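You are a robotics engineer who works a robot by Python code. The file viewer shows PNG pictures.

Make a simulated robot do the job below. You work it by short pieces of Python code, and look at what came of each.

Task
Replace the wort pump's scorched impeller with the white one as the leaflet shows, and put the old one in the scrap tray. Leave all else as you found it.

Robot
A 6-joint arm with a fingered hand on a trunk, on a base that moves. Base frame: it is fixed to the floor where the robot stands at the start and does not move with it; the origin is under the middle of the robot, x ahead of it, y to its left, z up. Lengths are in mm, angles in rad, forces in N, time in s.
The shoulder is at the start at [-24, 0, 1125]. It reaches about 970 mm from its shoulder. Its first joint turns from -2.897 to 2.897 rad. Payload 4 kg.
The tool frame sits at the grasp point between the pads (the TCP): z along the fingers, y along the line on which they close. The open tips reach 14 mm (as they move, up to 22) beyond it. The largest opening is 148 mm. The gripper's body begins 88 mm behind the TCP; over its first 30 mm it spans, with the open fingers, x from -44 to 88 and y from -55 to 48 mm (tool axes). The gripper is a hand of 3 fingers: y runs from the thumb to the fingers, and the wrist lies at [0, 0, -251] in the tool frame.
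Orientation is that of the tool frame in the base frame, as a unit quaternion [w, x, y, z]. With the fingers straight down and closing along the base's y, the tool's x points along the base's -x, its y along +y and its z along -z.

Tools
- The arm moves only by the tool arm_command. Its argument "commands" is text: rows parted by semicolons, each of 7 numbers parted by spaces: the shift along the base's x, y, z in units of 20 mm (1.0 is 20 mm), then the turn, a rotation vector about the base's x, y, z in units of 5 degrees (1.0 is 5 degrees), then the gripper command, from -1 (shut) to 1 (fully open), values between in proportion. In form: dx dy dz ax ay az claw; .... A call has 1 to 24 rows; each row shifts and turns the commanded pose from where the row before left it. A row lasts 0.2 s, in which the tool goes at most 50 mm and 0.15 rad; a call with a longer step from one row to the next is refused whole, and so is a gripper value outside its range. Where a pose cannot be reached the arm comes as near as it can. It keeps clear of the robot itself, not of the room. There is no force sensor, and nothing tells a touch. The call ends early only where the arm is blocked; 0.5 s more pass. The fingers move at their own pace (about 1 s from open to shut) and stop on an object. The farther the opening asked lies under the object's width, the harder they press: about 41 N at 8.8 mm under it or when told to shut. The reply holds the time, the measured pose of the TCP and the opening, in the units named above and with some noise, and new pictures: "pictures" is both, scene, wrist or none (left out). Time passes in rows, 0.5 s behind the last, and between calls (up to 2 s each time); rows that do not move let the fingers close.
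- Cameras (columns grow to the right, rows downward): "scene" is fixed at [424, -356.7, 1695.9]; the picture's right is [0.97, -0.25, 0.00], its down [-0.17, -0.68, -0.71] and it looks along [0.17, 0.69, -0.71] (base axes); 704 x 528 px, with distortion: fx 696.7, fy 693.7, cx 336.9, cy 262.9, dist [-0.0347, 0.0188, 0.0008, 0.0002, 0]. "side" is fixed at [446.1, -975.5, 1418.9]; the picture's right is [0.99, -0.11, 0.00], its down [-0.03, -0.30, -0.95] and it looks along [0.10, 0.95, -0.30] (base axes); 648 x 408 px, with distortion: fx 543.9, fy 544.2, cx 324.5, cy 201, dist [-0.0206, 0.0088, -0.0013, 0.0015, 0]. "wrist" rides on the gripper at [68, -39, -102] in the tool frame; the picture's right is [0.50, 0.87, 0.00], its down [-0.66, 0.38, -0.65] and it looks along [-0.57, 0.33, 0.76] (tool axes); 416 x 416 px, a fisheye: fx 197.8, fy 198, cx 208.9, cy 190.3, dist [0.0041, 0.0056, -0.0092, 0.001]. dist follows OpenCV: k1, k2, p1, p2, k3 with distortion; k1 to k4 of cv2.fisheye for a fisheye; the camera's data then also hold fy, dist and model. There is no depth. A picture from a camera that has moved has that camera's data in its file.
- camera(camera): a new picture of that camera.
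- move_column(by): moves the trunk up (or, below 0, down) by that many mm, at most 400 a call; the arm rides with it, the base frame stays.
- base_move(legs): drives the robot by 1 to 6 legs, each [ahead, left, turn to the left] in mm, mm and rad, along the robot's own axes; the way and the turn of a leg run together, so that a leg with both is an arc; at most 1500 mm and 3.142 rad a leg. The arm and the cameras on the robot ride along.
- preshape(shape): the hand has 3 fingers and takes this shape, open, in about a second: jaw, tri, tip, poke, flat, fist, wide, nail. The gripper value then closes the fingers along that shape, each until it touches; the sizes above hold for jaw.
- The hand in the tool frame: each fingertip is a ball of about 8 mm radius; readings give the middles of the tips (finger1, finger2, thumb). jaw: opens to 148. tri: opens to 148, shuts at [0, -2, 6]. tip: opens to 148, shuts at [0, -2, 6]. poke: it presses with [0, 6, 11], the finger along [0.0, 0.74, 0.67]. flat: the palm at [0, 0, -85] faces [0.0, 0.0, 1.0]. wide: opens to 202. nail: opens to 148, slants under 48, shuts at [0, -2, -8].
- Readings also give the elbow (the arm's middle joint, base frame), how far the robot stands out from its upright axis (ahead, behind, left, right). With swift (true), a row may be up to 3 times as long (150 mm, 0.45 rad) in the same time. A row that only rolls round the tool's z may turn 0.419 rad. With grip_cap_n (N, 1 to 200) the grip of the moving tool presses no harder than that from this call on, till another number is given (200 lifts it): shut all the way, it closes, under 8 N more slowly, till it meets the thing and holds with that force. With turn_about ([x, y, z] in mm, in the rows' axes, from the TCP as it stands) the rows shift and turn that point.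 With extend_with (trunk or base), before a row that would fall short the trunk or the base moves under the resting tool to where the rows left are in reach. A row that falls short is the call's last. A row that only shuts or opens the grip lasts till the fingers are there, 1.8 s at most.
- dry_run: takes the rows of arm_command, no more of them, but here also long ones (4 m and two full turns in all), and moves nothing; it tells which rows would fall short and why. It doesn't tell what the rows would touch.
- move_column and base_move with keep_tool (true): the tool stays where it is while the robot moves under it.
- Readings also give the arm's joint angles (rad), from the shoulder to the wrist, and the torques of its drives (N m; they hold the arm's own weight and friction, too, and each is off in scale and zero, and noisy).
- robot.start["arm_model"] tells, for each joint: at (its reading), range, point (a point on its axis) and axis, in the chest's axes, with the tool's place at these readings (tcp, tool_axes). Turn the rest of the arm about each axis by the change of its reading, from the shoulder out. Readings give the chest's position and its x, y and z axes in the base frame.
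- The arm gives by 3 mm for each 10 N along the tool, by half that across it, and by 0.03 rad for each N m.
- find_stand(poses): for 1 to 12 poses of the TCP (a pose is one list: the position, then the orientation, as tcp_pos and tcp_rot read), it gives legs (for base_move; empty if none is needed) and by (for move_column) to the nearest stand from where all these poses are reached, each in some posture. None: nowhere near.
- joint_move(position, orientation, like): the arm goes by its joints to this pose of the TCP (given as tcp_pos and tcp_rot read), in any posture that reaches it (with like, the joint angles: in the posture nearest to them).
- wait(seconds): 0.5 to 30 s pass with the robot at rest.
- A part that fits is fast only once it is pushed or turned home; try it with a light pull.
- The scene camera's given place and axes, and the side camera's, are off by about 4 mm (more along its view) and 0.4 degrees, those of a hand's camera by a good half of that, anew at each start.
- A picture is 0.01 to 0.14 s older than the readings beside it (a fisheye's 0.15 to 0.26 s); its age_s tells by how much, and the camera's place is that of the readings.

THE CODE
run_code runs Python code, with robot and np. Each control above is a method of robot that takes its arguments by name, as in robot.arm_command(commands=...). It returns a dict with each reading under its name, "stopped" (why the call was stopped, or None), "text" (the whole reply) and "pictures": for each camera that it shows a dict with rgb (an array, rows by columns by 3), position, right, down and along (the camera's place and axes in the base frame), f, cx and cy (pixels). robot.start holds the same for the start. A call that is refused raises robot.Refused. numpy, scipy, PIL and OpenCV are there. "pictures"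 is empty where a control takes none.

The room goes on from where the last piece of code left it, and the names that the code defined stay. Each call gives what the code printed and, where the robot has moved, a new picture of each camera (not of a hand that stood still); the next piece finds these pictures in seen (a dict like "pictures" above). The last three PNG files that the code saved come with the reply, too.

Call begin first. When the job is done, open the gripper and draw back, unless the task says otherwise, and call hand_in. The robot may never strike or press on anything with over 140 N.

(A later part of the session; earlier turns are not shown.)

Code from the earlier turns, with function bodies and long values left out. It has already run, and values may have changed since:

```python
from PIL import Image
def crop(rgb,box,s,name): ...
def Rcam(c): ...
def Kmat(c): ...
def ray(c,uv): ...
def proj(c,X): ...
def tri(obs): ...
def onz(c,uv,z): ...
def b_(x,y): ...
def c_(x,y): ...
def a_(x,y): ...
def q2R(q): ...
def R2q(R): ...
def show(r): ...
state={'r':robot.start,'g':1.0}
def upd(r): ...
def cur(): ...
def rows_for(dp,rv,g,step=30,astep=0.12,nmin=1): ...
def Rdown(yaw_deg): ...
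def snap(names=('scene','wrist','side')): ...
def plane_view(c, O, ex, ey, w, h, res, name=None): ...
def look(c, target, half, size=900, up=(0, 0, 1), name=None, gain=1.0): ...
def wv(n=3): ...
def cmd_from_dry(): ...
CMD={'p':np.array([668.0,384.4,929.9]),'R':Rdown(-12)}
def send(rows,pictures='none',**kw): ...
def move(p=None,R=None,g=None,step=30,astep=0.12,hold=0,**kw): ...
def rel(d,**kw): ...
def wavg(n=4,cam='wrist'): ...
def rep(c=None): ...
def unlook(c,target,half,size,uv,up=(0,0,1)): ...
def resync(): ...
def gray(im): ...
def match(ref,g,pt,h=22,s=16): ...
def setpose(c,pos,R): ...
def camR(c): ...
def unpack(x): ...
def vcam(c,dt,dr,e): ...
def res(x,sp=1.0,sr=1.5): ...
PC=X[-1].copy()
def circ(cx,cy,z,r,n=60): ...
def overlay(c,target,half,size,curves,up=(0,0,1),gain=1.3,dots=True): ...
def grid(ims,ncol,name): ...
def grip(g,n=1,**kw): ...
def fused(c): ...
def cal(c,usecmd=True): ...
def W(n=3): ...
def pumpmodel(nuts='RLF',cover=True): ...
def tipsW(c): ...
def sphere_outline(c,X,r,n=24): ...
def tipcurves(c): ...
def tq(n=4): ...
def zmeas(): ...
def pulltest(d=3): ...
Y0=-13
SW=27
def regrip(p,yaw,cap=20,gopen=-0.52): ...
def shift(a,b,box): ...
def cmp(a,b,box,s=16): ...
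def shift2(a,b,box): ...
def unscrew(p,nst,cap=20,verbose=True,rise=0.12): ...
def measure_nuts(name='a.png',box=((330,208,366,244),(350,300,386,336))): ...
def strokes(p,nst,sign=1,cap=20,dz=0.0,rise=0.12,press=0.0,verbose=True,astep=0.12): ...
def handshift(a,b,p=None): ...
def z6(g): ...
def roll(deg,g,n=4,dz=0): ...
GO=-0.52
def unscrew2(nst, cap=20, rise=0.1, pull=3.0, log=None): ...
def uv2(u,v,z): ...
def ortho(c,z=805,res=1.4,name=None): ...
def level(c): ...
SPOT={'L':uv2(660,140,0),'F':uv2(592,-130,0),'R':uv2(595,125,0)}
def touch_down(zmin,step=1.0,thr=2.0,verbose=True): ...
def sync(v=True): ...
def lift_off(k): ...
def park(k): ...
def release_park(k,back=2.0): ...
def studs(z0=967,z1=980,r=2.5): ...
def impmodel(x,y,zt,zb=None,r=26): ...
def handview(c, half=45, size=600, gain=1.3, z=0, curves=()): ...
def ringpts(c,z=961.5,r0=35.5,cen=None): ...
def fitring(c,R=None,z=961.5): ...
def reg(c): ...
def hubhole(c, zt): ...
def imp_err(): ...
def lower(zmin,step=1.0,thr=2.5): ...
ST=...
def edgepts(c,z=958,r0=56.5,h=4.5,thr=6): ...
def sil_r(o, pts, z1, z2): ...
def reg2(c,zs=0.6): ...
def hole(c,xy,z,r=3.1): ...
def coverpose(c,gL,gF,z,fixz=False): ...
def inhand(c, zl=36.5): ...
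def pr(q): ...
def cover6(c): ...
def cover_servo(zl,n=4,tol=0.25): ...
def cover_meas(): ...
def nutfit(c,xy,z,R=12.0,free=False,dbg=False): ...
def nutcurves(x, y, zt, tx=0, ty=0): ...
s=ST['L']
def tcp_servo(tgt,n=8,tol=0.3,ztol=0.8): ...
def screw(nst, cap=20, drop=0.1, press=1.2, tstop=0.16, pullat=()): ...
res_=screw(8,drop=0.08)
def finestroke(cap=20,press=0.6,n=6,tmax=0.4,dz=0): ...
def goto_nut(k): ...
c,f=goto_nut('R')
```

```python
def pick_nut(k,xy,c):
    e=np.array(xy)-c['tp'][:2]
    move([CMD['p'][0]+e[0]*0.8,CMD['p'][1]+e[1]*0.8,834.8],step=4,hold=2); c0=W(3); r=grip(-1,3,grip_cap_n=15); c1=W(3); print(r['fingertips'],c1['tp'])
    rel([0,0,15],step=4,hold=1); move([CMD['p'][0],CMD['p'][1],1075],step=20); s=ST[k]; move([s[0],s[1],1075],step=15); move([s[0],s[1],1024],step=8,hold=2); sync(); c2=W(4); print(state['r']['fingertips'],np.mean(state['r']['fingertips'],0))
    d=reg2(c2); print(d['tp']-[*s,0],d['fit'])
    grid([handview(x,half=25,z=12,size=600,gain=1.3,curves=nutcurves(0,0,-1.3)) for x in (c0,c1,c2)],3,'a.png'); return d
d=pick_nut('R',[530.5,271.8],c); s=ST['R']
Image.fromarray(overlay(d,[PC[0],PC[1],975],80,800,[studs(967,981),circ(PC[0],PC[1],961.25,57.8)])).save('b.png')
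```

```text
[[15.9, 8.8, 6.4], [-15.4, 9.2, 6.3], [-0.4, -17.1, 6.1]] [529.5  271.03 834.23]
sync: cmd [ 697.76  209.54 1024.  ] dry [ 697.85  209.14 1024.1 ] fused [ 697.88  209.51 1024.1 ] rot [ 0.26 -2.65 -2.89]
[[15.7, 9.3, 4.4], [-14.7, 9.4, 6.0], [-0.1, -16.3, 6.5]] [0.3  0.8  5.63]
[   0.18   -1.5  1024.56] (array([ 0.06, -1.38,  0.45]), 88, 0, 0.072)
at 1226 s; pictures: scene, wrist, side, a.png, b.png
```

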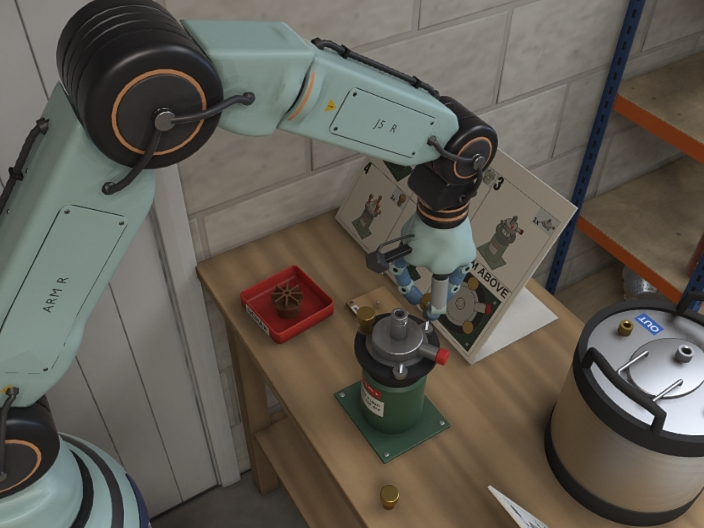

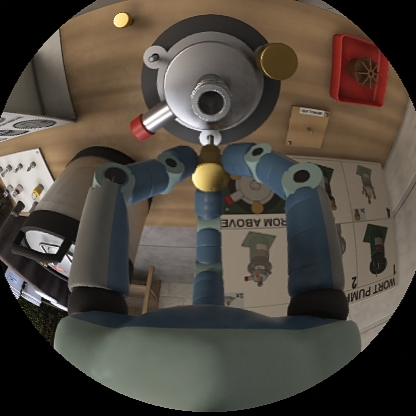

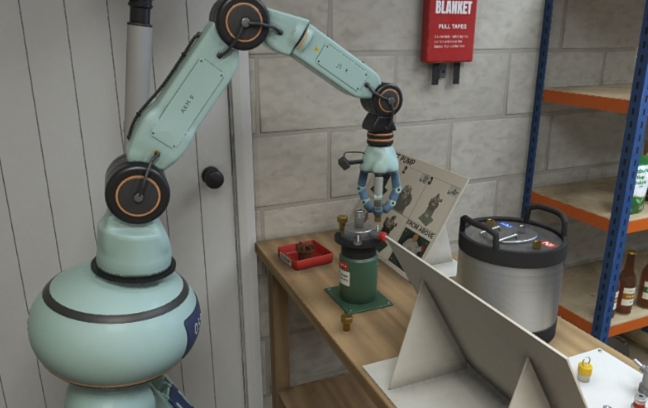

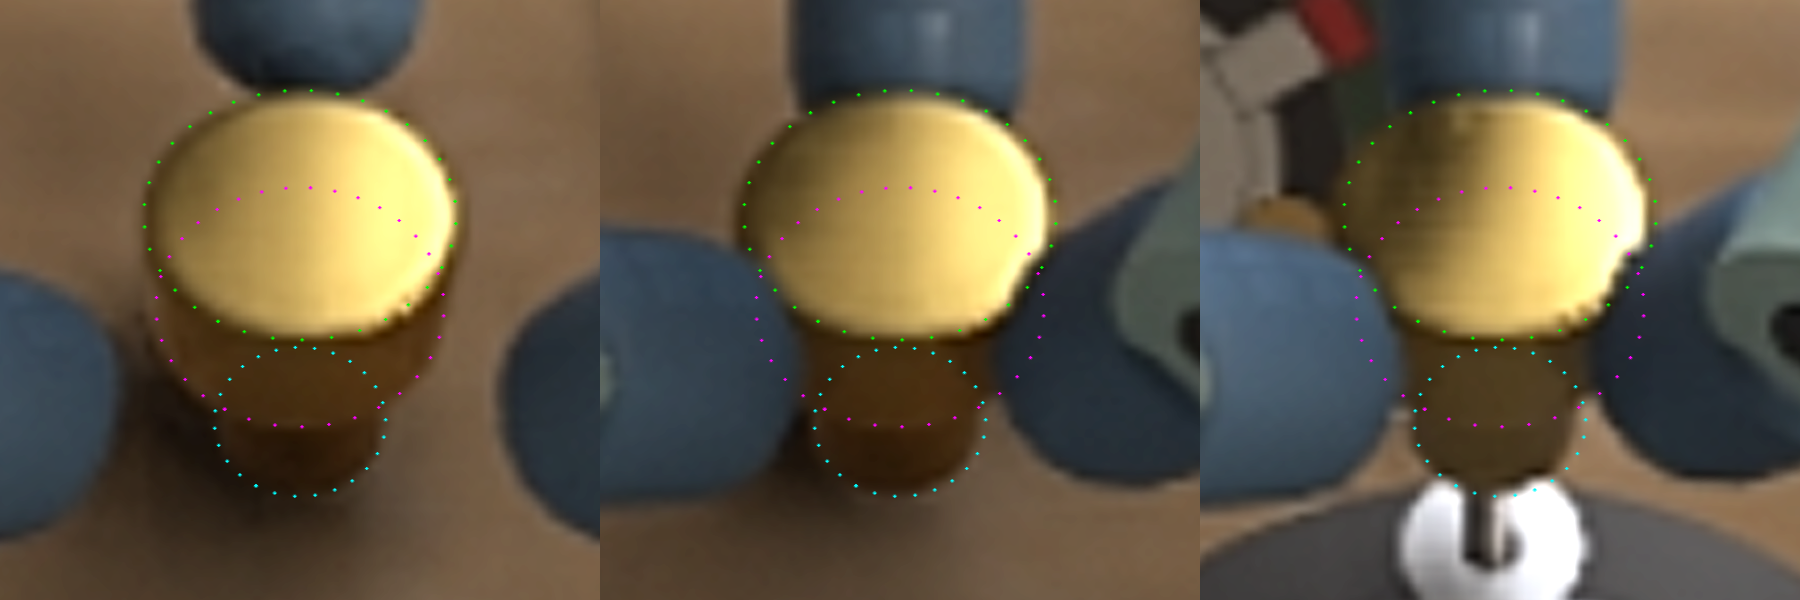

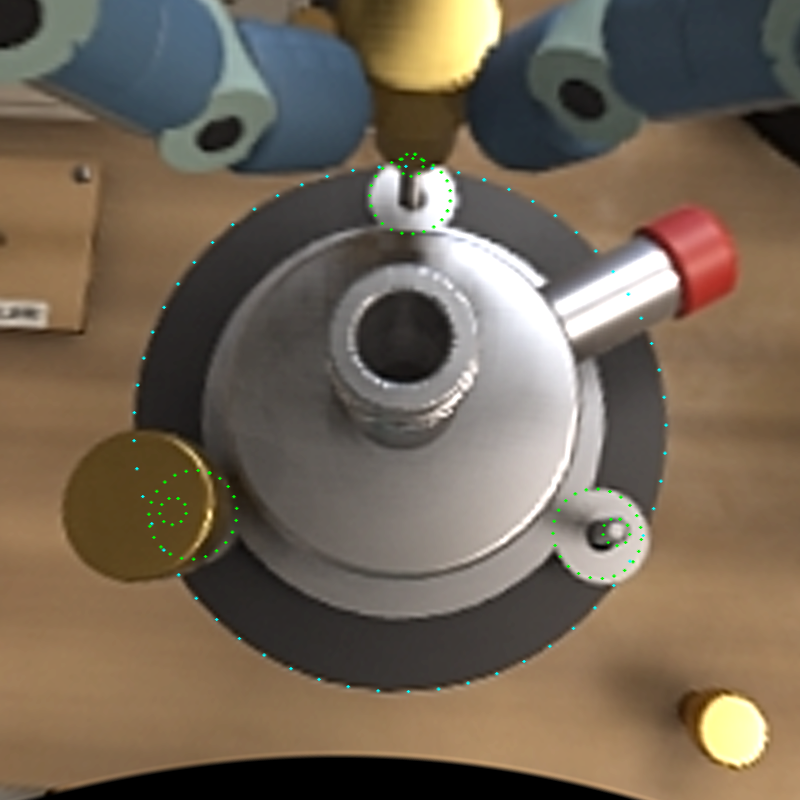

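```python
def put_nut(k,off):
    s=ST[k]; move(None,Rdown(-13))
    ok,d=tcp_servo([*(s-np.array(off)),1015.0]); print(ok)
    ok=lower(997,step=1.0,thr=2.0); d2=reg2(W(3)); print('contact',ok,d2['tp']-[*s,0],CMD['p'])
    grid([handview(x,half=25,z=15,size=600,gain=1.3,curves=nutcurves(0,0,-1.3)) for x in (d,d2)]+[look(wavg(3,'side'),[*s,985],30,600,gain=1.3)],3,'a.png')
    return d2
d2=put_nut('R',[-0.2,0.67])
```

```text
e [ 0.12 -0.3   9.2 ] 88
 e [1.8  0.61 2.07] 78
 e [-0.03  0.9   0.71] 114
 e [ 0.01  0.2  -1.02] 55
 e [-0.02  0.39 -0.38] 84
 e [-0.13 -0.68  0.43] 88
 e [ 0.08  0.53 -0.88] 74
 e [ 0.06 -0.47  0.3 ] 61
False
z 1014.3 dz 0.3 t1 -0.6 t2 -17.7 t4 -6.0 t5 0.03 -0.05
z 1013.3 dz -0.9 t1 -0.6 t2 -18.2 t4 -6.0 t5 0.02 -0.07
z 1012.3 dz 0.9 t1 -0.5 t2 -18.6 t4 -5.8 t5 0.05 -0.02
z 1011.3 dz 2.1 t1 -0.6 t2 -17.6 t4 -6.2 t5 0.02 0.06
z 1010.3 dz 0.3 t1 -0.6 t2 -18.2 t4 -5.9 t5 0.01 0.02
z 1009.3 dz 0.2 t1 -1.0 t2 -18.1 t4 -6.3 t5 0.02 0.11
z 1008.3 dz 1.0 t1 -0.8 t2 -17.8 t4 -6.1 t5 0.00 -0.06
z 1007.3 dz -0.8 t1 -0.7 t2 -18.5 t4 -5.9 t5 0.03 -0.02
z 1006.3 dz 0.2 t1 -0.5 t2 -17.8 t4 -5.7 t5 0.01 -0.11
z 1005.3 dz 0.0 t1 -0.8 t2 -18.3 t4 -6.0 t5 0.08 -0.13
z 1004.3 dz 0.4 t1 -0.9 t2 -18.6 t4 -6.8 t5 0.35 0.05
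z 1003.3 dz 1.4 t1 -1.5 t2 -19.2 t4 -6.3 t5 0.33 0.01
z 1002.3 dz 2.3 t1 -2.4 t2 -18.0 t4 -6.6 t5 0.46 -0.33
z 1001.3 dz 2.9 t1 -0.4 t2 -16.1 t4 -5.7 t5 0.14 -0.63
contact True [  -0.25   -0.84 1003.14] [ 696.79  208.78 1001.25]
at 1240 s; pictures: scene, wrist, side, a.png
```

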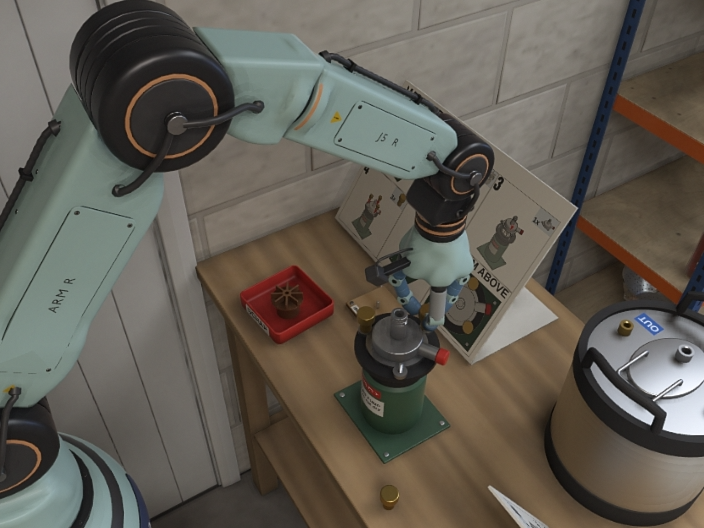

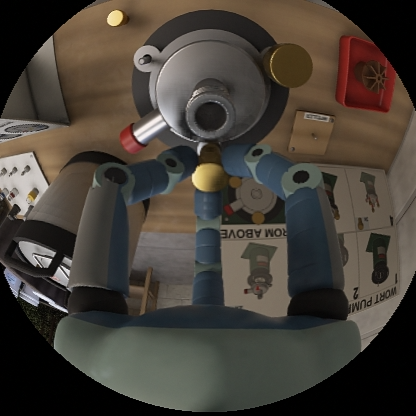

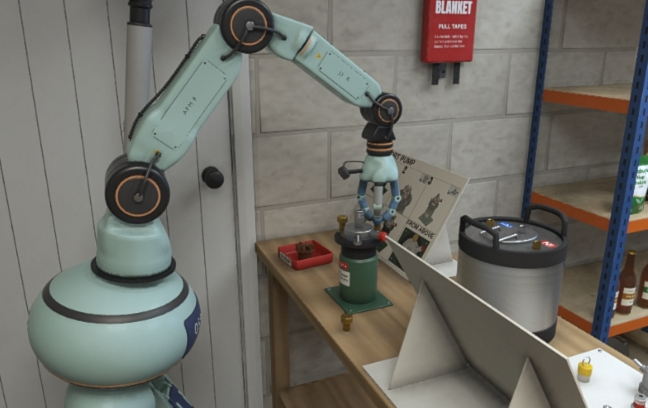

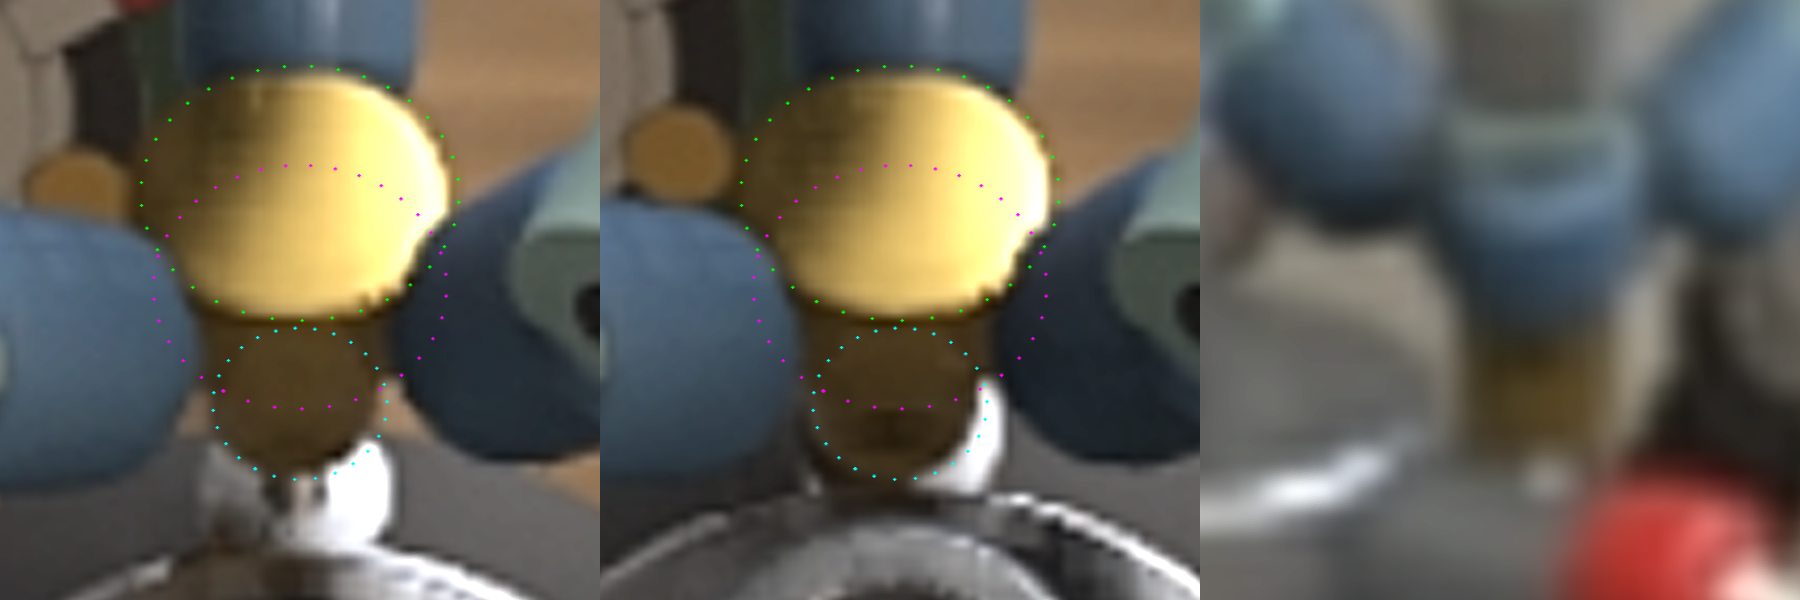

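```python
r=move(CMD['p']+[0.3,0.3,0],Rdown(Y0-SW),astep=0.1,hold=1)
res_=screw(15,drop=0.08,pullat=(5,)); print(res_); rep(); d=reg2(W(2)); print(d['tp']-[*s,0],d['fit'])
```

```text
0:w21 t-0.07 -0.07 dz-0.2 | 1:w21 t-0.03 -0.04 dz-0.1 | 2:w20 t-0.01 -0.08 dz1.0 | 3:w19 t-0.03 -0.09 dz-0.4 | 4:w21 t-0.08 -0.09 dz0.6 | 5:w24 t-0.07 -0.07 dz-0.3 | PULL 0.5 | 6:w19 t-0.07 -0.05 dz-0.5 | 7:w20 t-0.01 -0.11 dz0.6 | 8:w22 t-0.10 -0.07 dz-0.4 | 9:w22 t-0.05 -0.09 dz1.2 | 10:w20 t-0.09 -0.08 dz0.4 | 11:w23 t-0.08 0.00 dz-0.6 | 12:w20 t-0.07 -0.04 dz0.5 | 13:w23 t-0.08 -0.08 dz0.9 | 14:w20 t-0.08 -0.06 dz0.7 | ('on', 15)
cmd [ 697.09  209.08 1000.05] meas-cmd [ 1.01 -1.28  0.75] rot(mrad) [0.17 6.32 0.25] w 20.2
[   0.95   -3.5  1000.78] (array([ 1.21, -2.73,  0.12]), 25, 0, 0.058)
at 1332 s; pictures: scene, wrist, side
```

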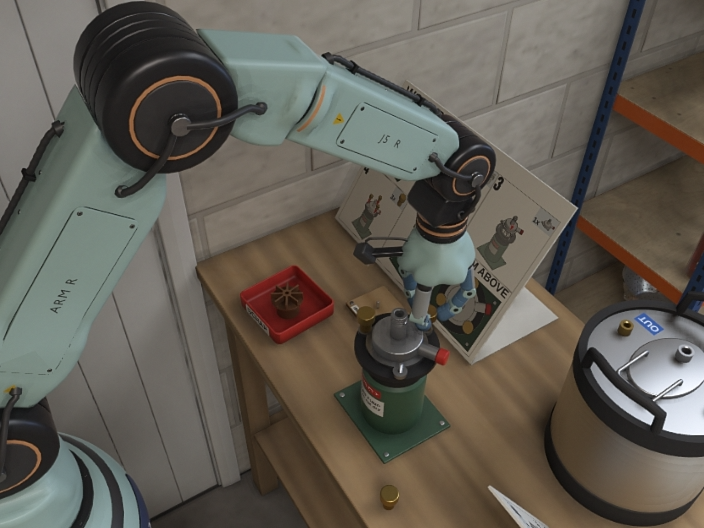

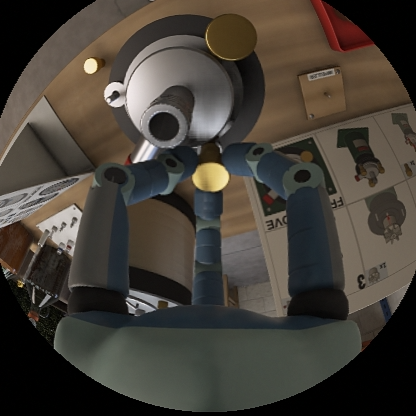

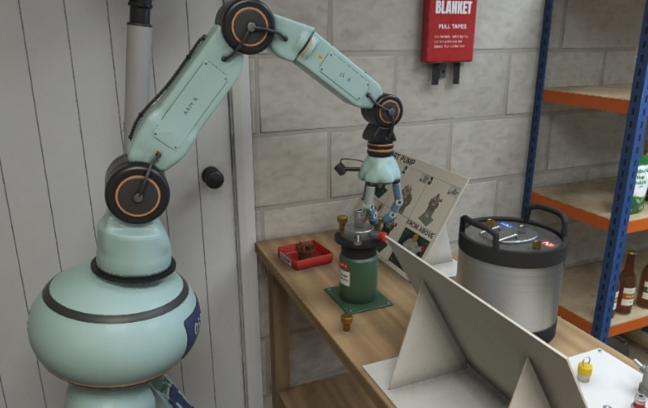

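```python
res_=screw(17,drop=0.04); print(res_); rep()
if res_[0].startswith('tight'):
    T=finestroke(20,tmax=0.27)
```

```text
0:w21 t-0.07 -0.08 dz1.1 | 1:w21 t-0.08 -0.05 dz-0.9 | 2:w22 t-0.08 -0.05 dz0.5 | 3:w22 t-0.04 -0.04 dz1.0 | 4:w21 t-0.07 -0.09 dz1.5 | 5:w22 t-0.08 -0.08 dz0.2 | 6:w20 t-0.09 -0.08 dz-0.4 | 7:w20 t-0.03 -0.08 dz-0.0 | 8:w22 t-0.10 -0.09 dz0.1 | 9:w20 t-0.08 -0.02 dz-1.2 | 10:w20 t-0.04 -0.06 dz-0.0 | 11:w20 t0.01 0.04 dz-0.1 | 12:w20 t0.11 0.00 dz0.2 | 13: mid t0.12
('tight-mid', 14)
cmd [697.09 209.08 999.49] meas-cmd [ 1.91 -0.88 -1.09] rot(mrad) [-3.97  0.45  8.45] w 21.1
cap 20 T [0.08, 0.19, 0.24, 0.17, 0.27, 0.31] 20.7 [[15.8, 7.8, 4.9], [-16.0, 9.4, 4.7], [-0.2, -16.2, 5.4]]
at 1428 s; pictures: scene, wrist, side
```

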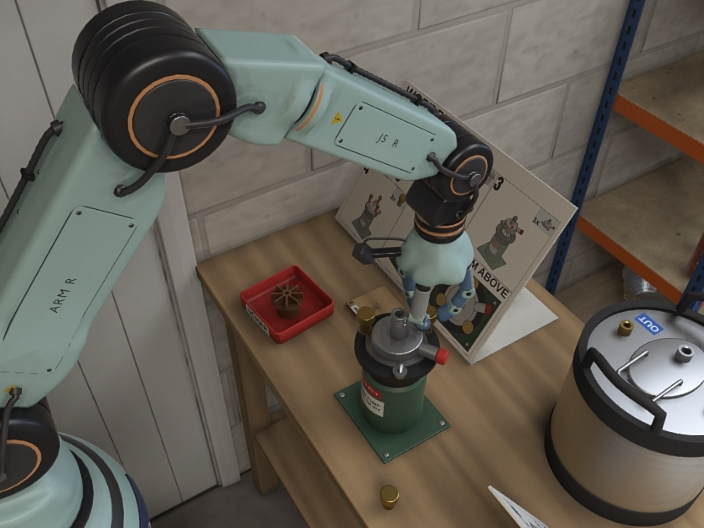

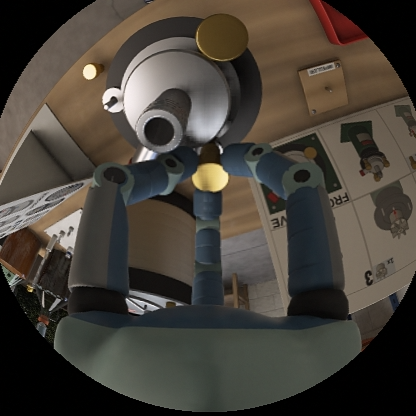

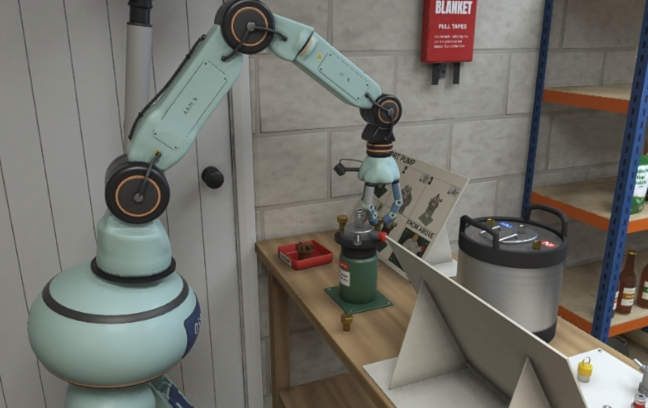

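```python
rep(); print(state['r']['joint torques'],np.degrees((CMD['R']*Rdown(0).inv()).as_rotvec()))
rel([0,0,0.6]); grip(-0.45,1); rep(); move([*s,1050],step=12); move([610,230,1110],Rdown(-13),hold=1); sync()
sd,sc=measure_nuts(box=((358,206,394,242),(411,299,447,335)))
```

```text
cmd [697.09 209.08 999.49] meas-cmd [0.51 0.82 0.81] rot(mrad) [-4.44 -0.51  8.45] w 20.7
[-1.28, -17.02, -0.53, -5.89, 0.61, -0.47, 0.24] [  0.   0. -40.]
cmd [ 697.09  209.08 1000.09] meas-cmd [ 0.11 -0.18 -0.29] rot(mrad) [-3.76  1.37  2.13] w 42.5
sync: cmd [ 610.  230. 1110.] dry [ 610.23  230.12 1110.03] fused [ 610.49  230.77 1111.54] rot [-0.57  4.24  5.38]
L side [0.09, 0.2, 1.0] -> -0.49 mm scene [0.11, 0.07, 0.61] -> -0.14 mm
R side [-0.04, 0.03, 1.0] -> -0.07 mm scene [-0.06, -0.02, 1.0] -> 0.04 mm
F side [-1.53, 2.19, 0.57] -> -5.34 mm scene [-1.87, 1.18, 0.57] -> -2.36 mm
at 1432 s; pictures: scene, wrist, side, a.png
```

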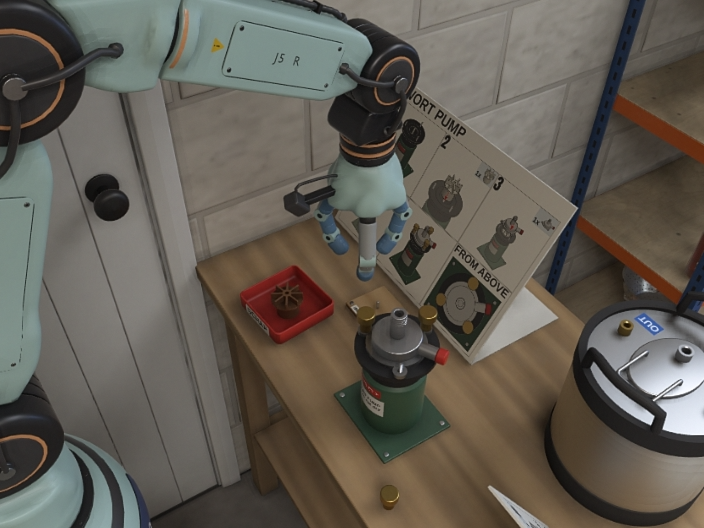

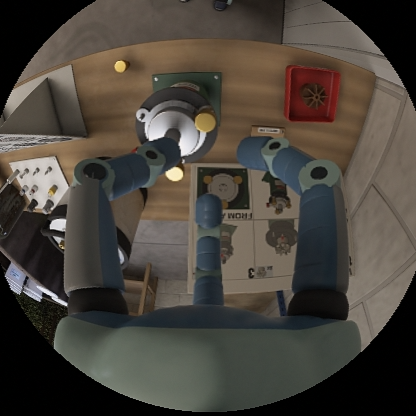

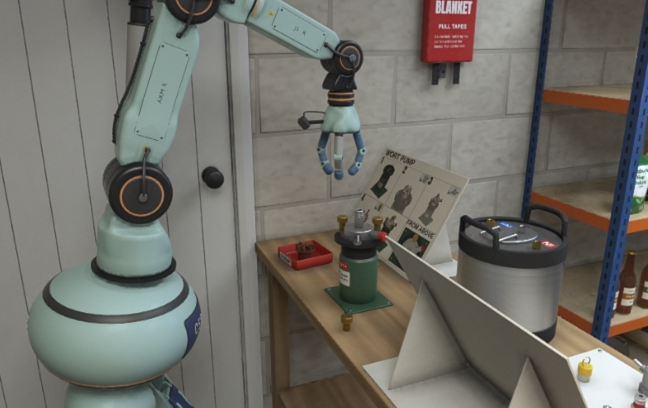

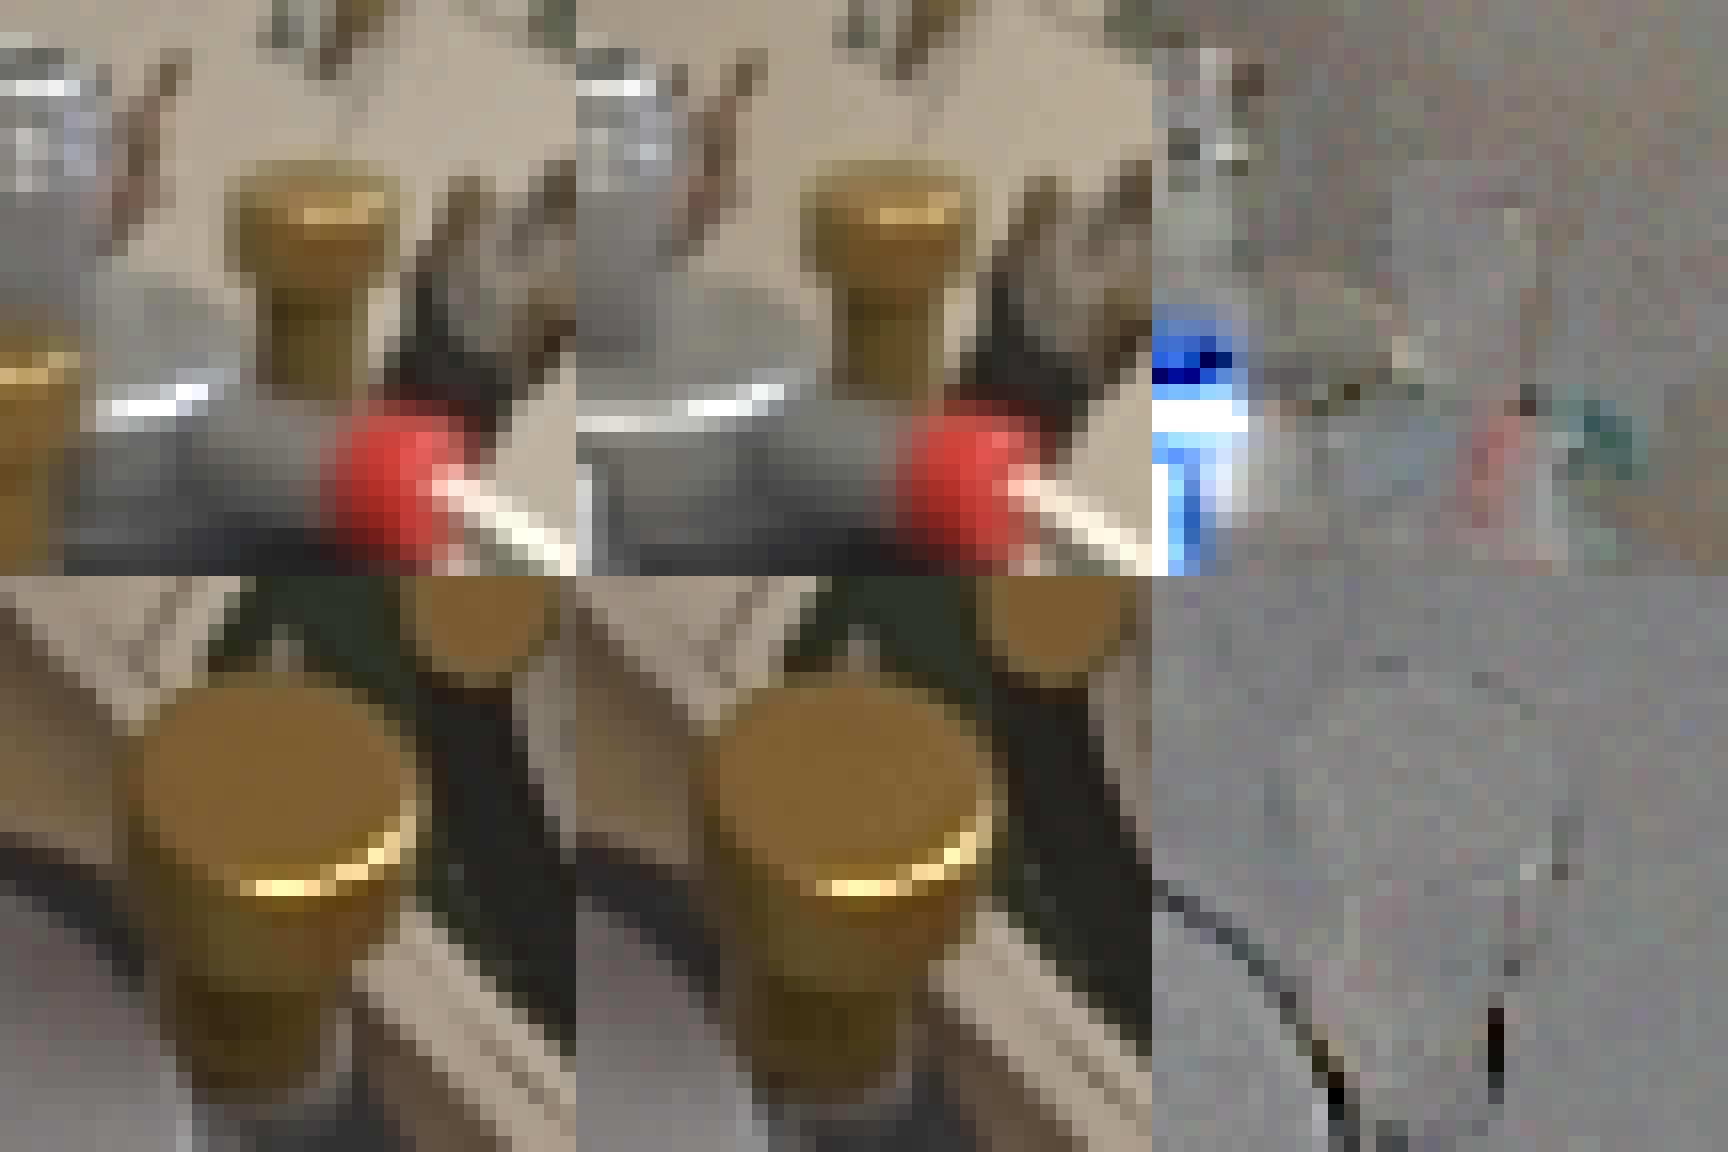

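```python
c,f=goto_nut('F')
```

```text
sync: cmd [603.97  50.87 865.  ] dry [604.61  50.47 864.45] fused [601.53  50.85 863.45] rot [-5.88 -1.72 -2.65]
cmd [603.97  50.87 845.  ] meas-cmd [ 0.43 -0.87  0.2 ] rot(mrad) [ 3.75 -2.44 -3.7 ] w 34.9 cam in cmd [  66.49  -38.41 -100.95] cam in meas [  66.81  -37.48 -101.01]
(array([603.64,  51.94,  11.5 ]), 29, 0.17292941922989336)
at 1438 s; pictures: scene, wrist, side, a.png
```

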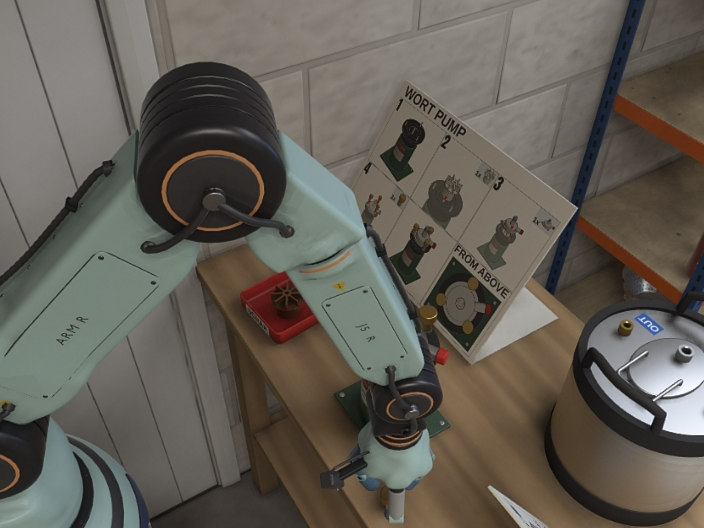

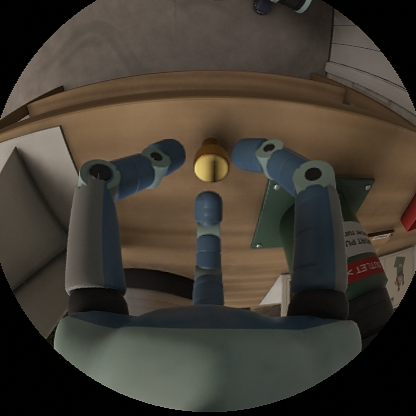

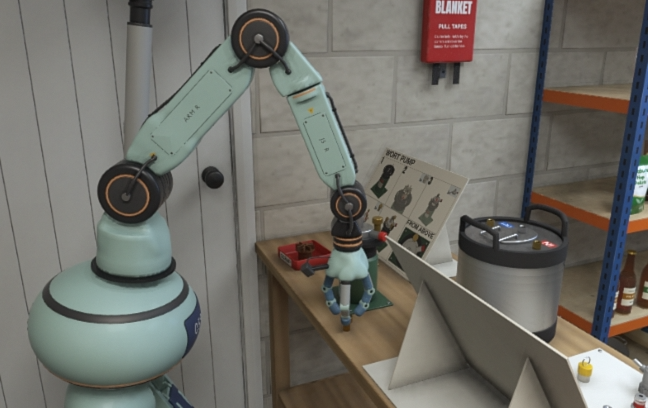

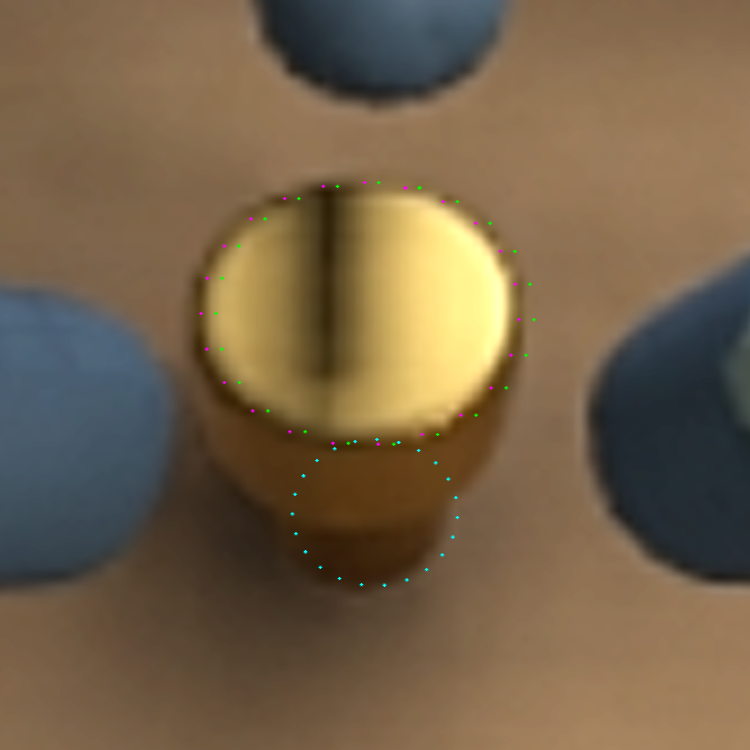

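```python
d=pick_nut('F',[603.65,52.05],c); s=ST['F']
Image.fromarray(overlay(d,[PC[0],PC[1],975],80,800,[studs(967,981),circ(PC[0],PC[1],961.25,57.8)])).save('b.png')
```

```text
[[15.9, 8.5, 5.6], [-14.4, 8.1, 6.3], [-0.2, -16.3, 5.8]] [604.38  51.39 834.84]
sync: cmd [ 641.06  148.74 1024.  ] dry [ 642.04  148.16 1024.78] fused [ 641.74  148.21 1025.43] rot [ 3.39 -2.49 -4.32]
[[15.9, 8.5, 5.6], [-15.4, 8.6, 5.4], [0.4, -15.8, 4.9]] [0.3  0.43 5.3 ]
[   0.8    -0.79 1024.93] (array([ 0.05, -0.26, -0.36]), 25, 0, 0.089)
at 1448 s; pictures: scene, wrist, side, a.png, b.png
```

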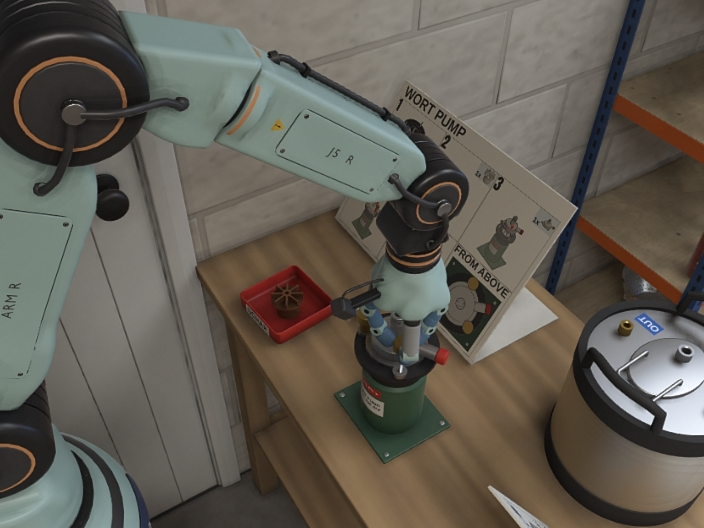

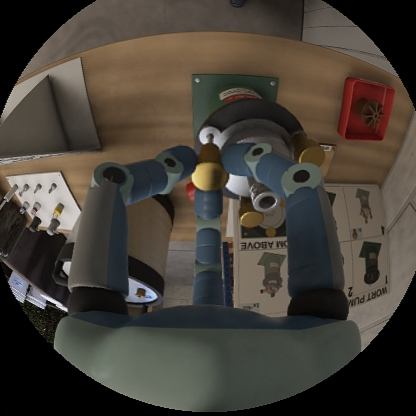

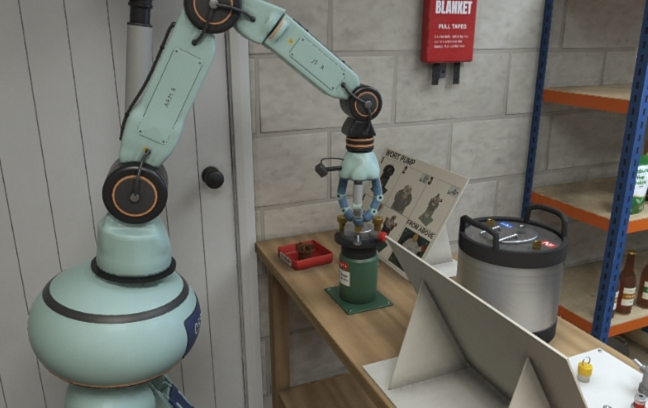

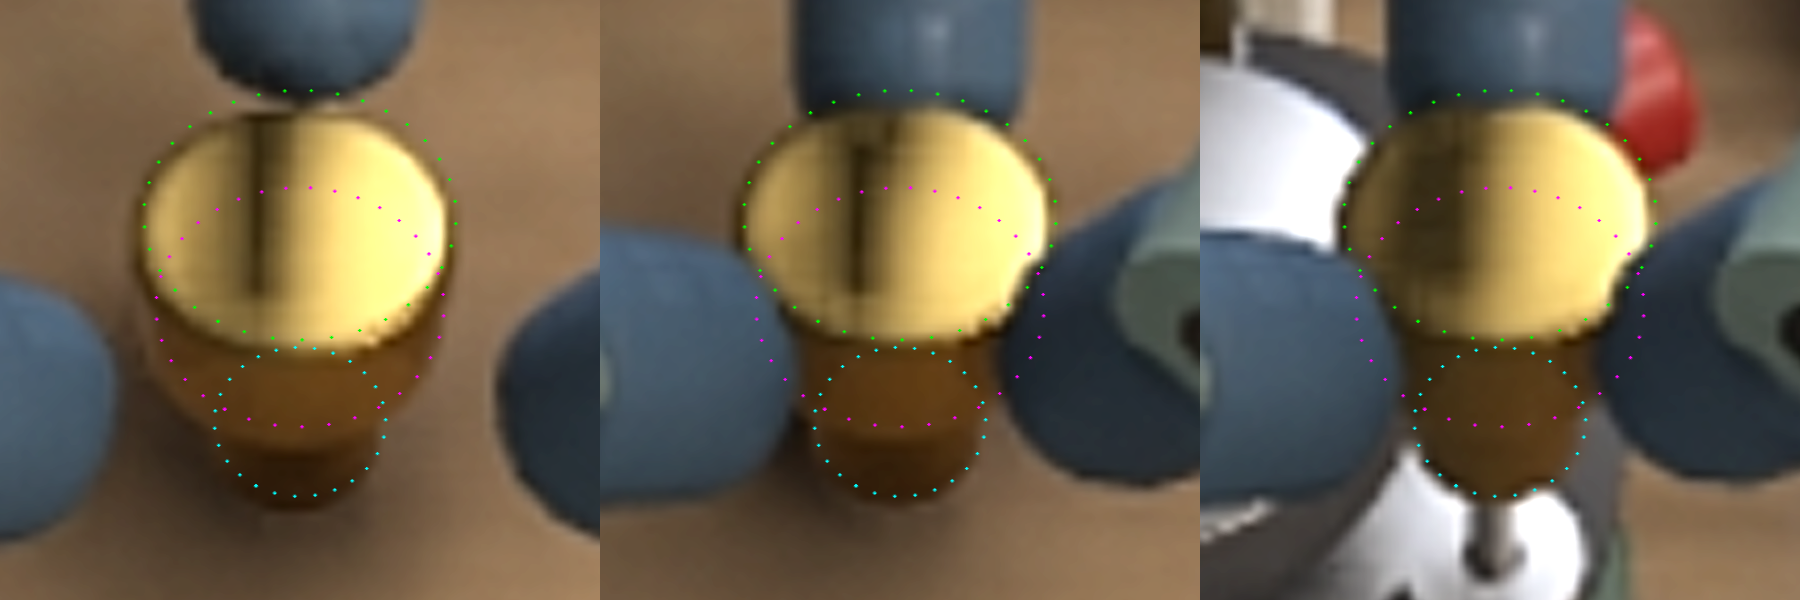

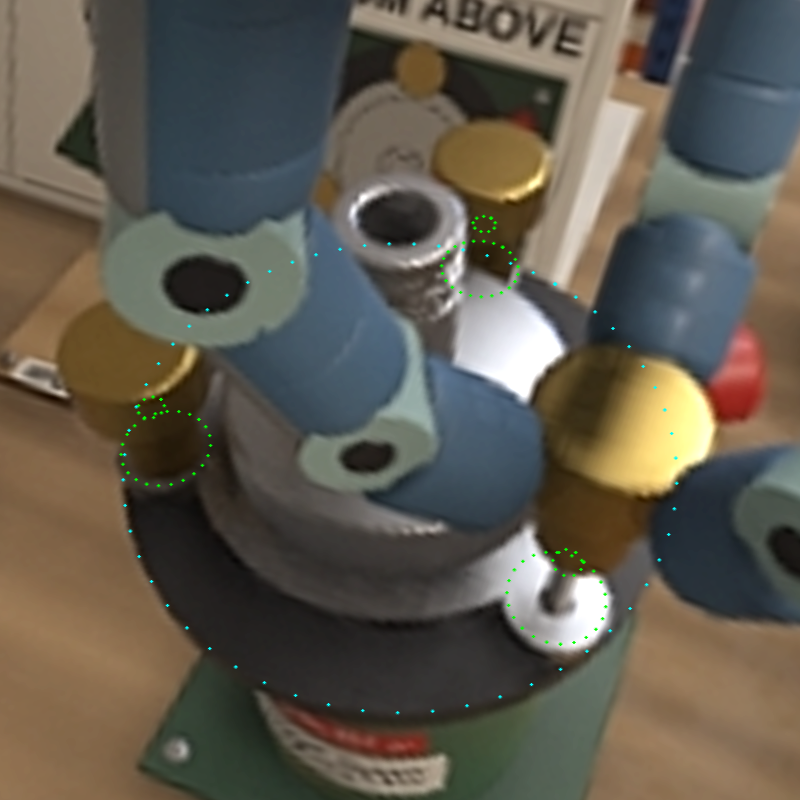

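```python
d2=put_nut('F',[-0.74,0.04])
```

```text
e [ 0.67 -0.98  9.66] 21
 e [-0.37  0.92  1.51] 21
 e [ 0.39 -0.64  0.77] 20
 e [-0.42  0.08 -0.41] 24
 e [-0.1  -0.36 -0.37] 24
 e [-0.14 -0.48  0.23] 20
 e [-0.13 -0.5   0.17] 20
 e [-0.05  0.26 -0.09] 22
True
z 1014.3 dz 0.5 t1 -0.1 t2 -15.0 t4 -5.8 t5 0.08 0.07
z 1013.3 dz -0.4 t1 -0.0 t2 -14.9 t4 -6.0 t5 0.04 0.11
z 1012.3 dz 0.5 t1 -0.6 t2 -15.3 t4 -5.6 t5 0.04 0.03
z 1011.3 dz -1.5 t1 -0.6 t2 -15.5 t4 -5.8 t5 0.09 -0.18
z 1010.3 dz -0.5 t1 -0.5 t2 -15.5 t4 -5.8 t5 0.07 -0.09
z 1009.3 dz -1.4 t1 -0.6 t2 -15.6 t4 -5.7 t5 0.09 -0.10
z 1008.3 dz -1.3 t1 -1.1 t2 -15.5 t4 -5.8 t5 0.29 -0.20
z 1007.3 dz -0.5 t1 -0.7 t2 -15.5 t4 -5.7 t5 0.24 -0.18
z 1006.3 dz -0.4 t1 -1.3 t2 -15.4 t4 -5.9 t5 0.33 -0.25
z 1005.3 dz -2.0 t1 -1.8 t2 -15.2 t4 -6.2 t5 0.51 -0.36
z 1004.3 dz -1.1 t1 -0.9 t2 -15.7 t4 -6.0 t5 0.37 -0.23
z 1003.3 dz -0.1 t1 -1.1 t2 -16.0 t4 -6.1 t5 0.40 -0.35
z 1002.3 dz 0.7 t1 -1.7 t2 -15.8 t4 -6.3 t5 0.50 -0.35
z 1001.3 dz 1.7 t1 -1.9 t2 -14.5 t4 -5.6 t5 0.50 -0.36
z 1000.3 dz 2.5 t1 -1.9 t2 -13.7 t4 -5.0 t5 0.61 -0.44
contact True [   0.62    0.33 1001.63] [ 641.71  149.61 1000.28]
at 1464 s; pictures: scene, wrist, side, a.png
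```

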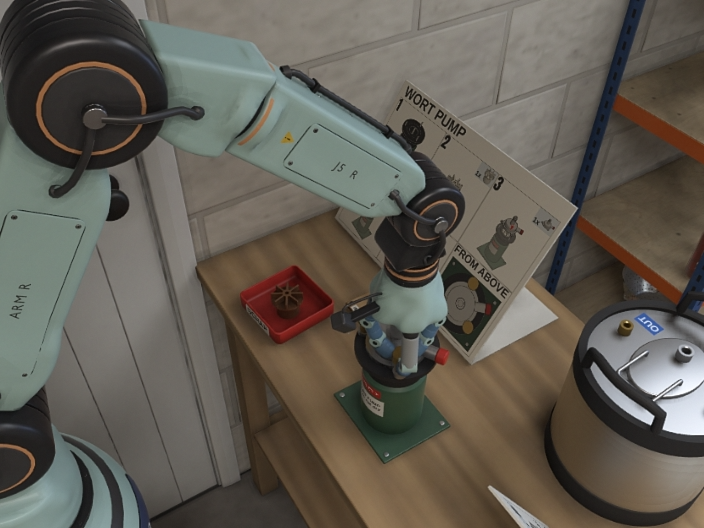

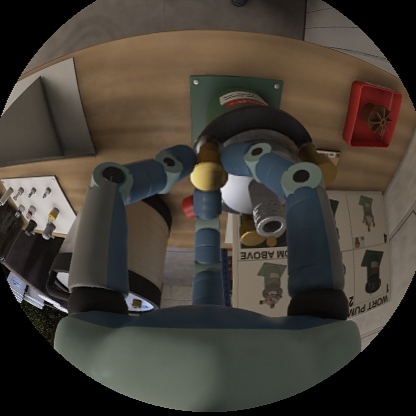

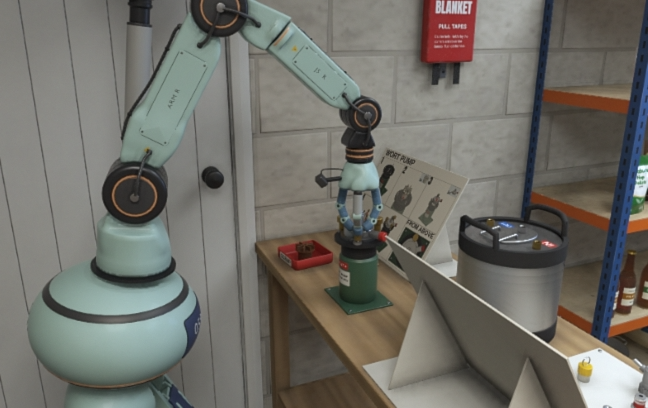

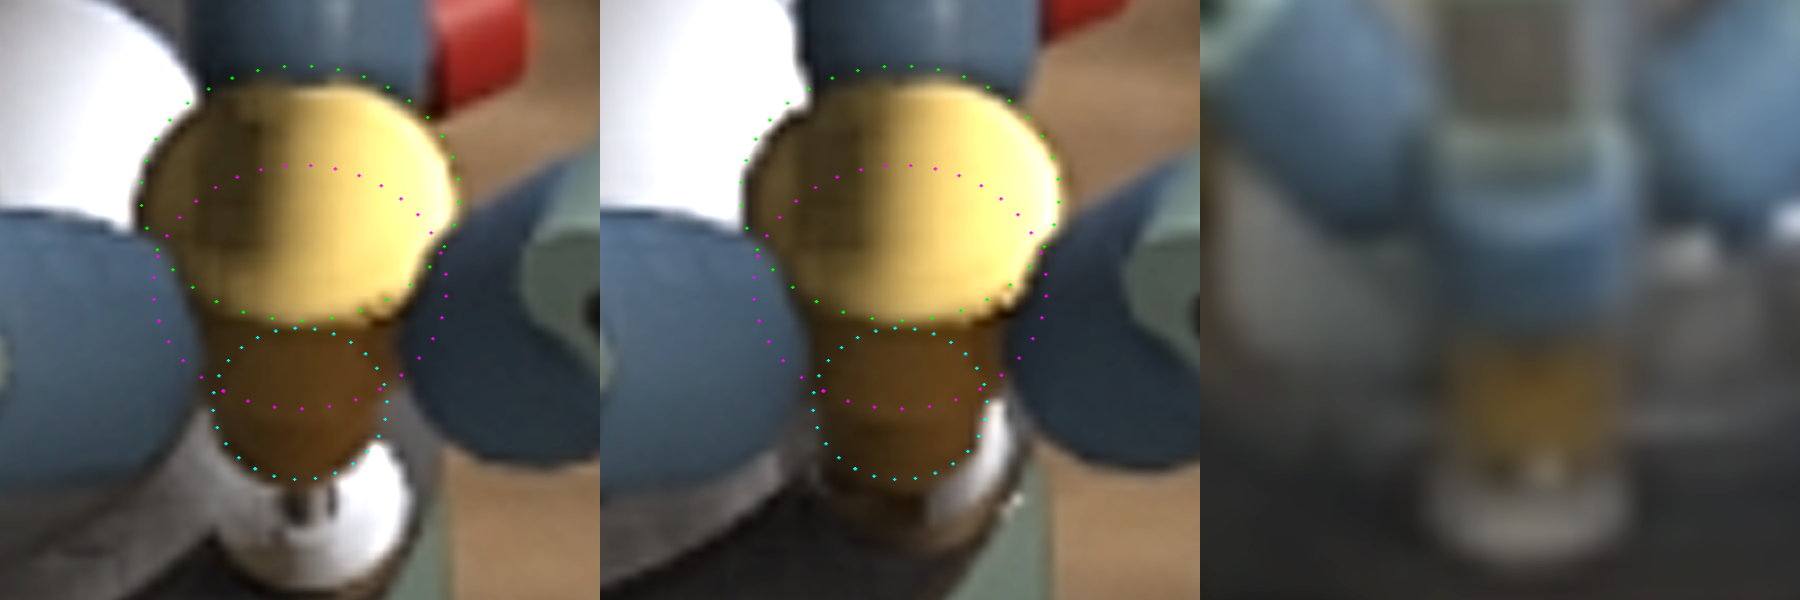

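```python
r=move(CMD['p']+[-0.2,-0.8,0.9],Rdown(Y0-SW),astep=0.1,hold=1)
res_=screw(15,drop=0.07,pullat=(5,)); print(res_); rep()
```

```text
0:w20 t-0.06 -0.01 dz0.3 | 1:w22 t-0.03 0.00 dz-0.8 | 2:w20 t-0.02 -0.05 dz1.0 | 3:w21 t0.00 -0.03 dz-0.0 | 4:w22 t-0.06 -0.09 dz0.7 | 5:w22 t-0.06 -0.08 dz1.3 | PULL 0.5 | 6:w18 t-0.05 -0.06 dz-0.3 | 7:w20 t-0.01 0.01 dz0.3 | 8:w22 t-0.08 -0.08 dz-0.6 | 9:w20 t-0.07 -0.04 dz0.1 | 10:w21 t-0.05 -0.02 dz-0.7 | 11:w20 t-0.01 -0.07 dz-0.7 | 12:w21 t-0.07 -0.03 dz-1.3 | 13:w22 t-0.06 -0.08 dz-1.3 | 14:w21 t-0.07 -0.04 dz0.1 | ('on', 15)
cmd [ 641.51  148.81 1000.13] meas-cmd [ 0.09 -1.51  0.07] rot(mrad) [-1.71  7.    6.57] w 20.6
at 1557 s; pictures: scene, wrist, side
```

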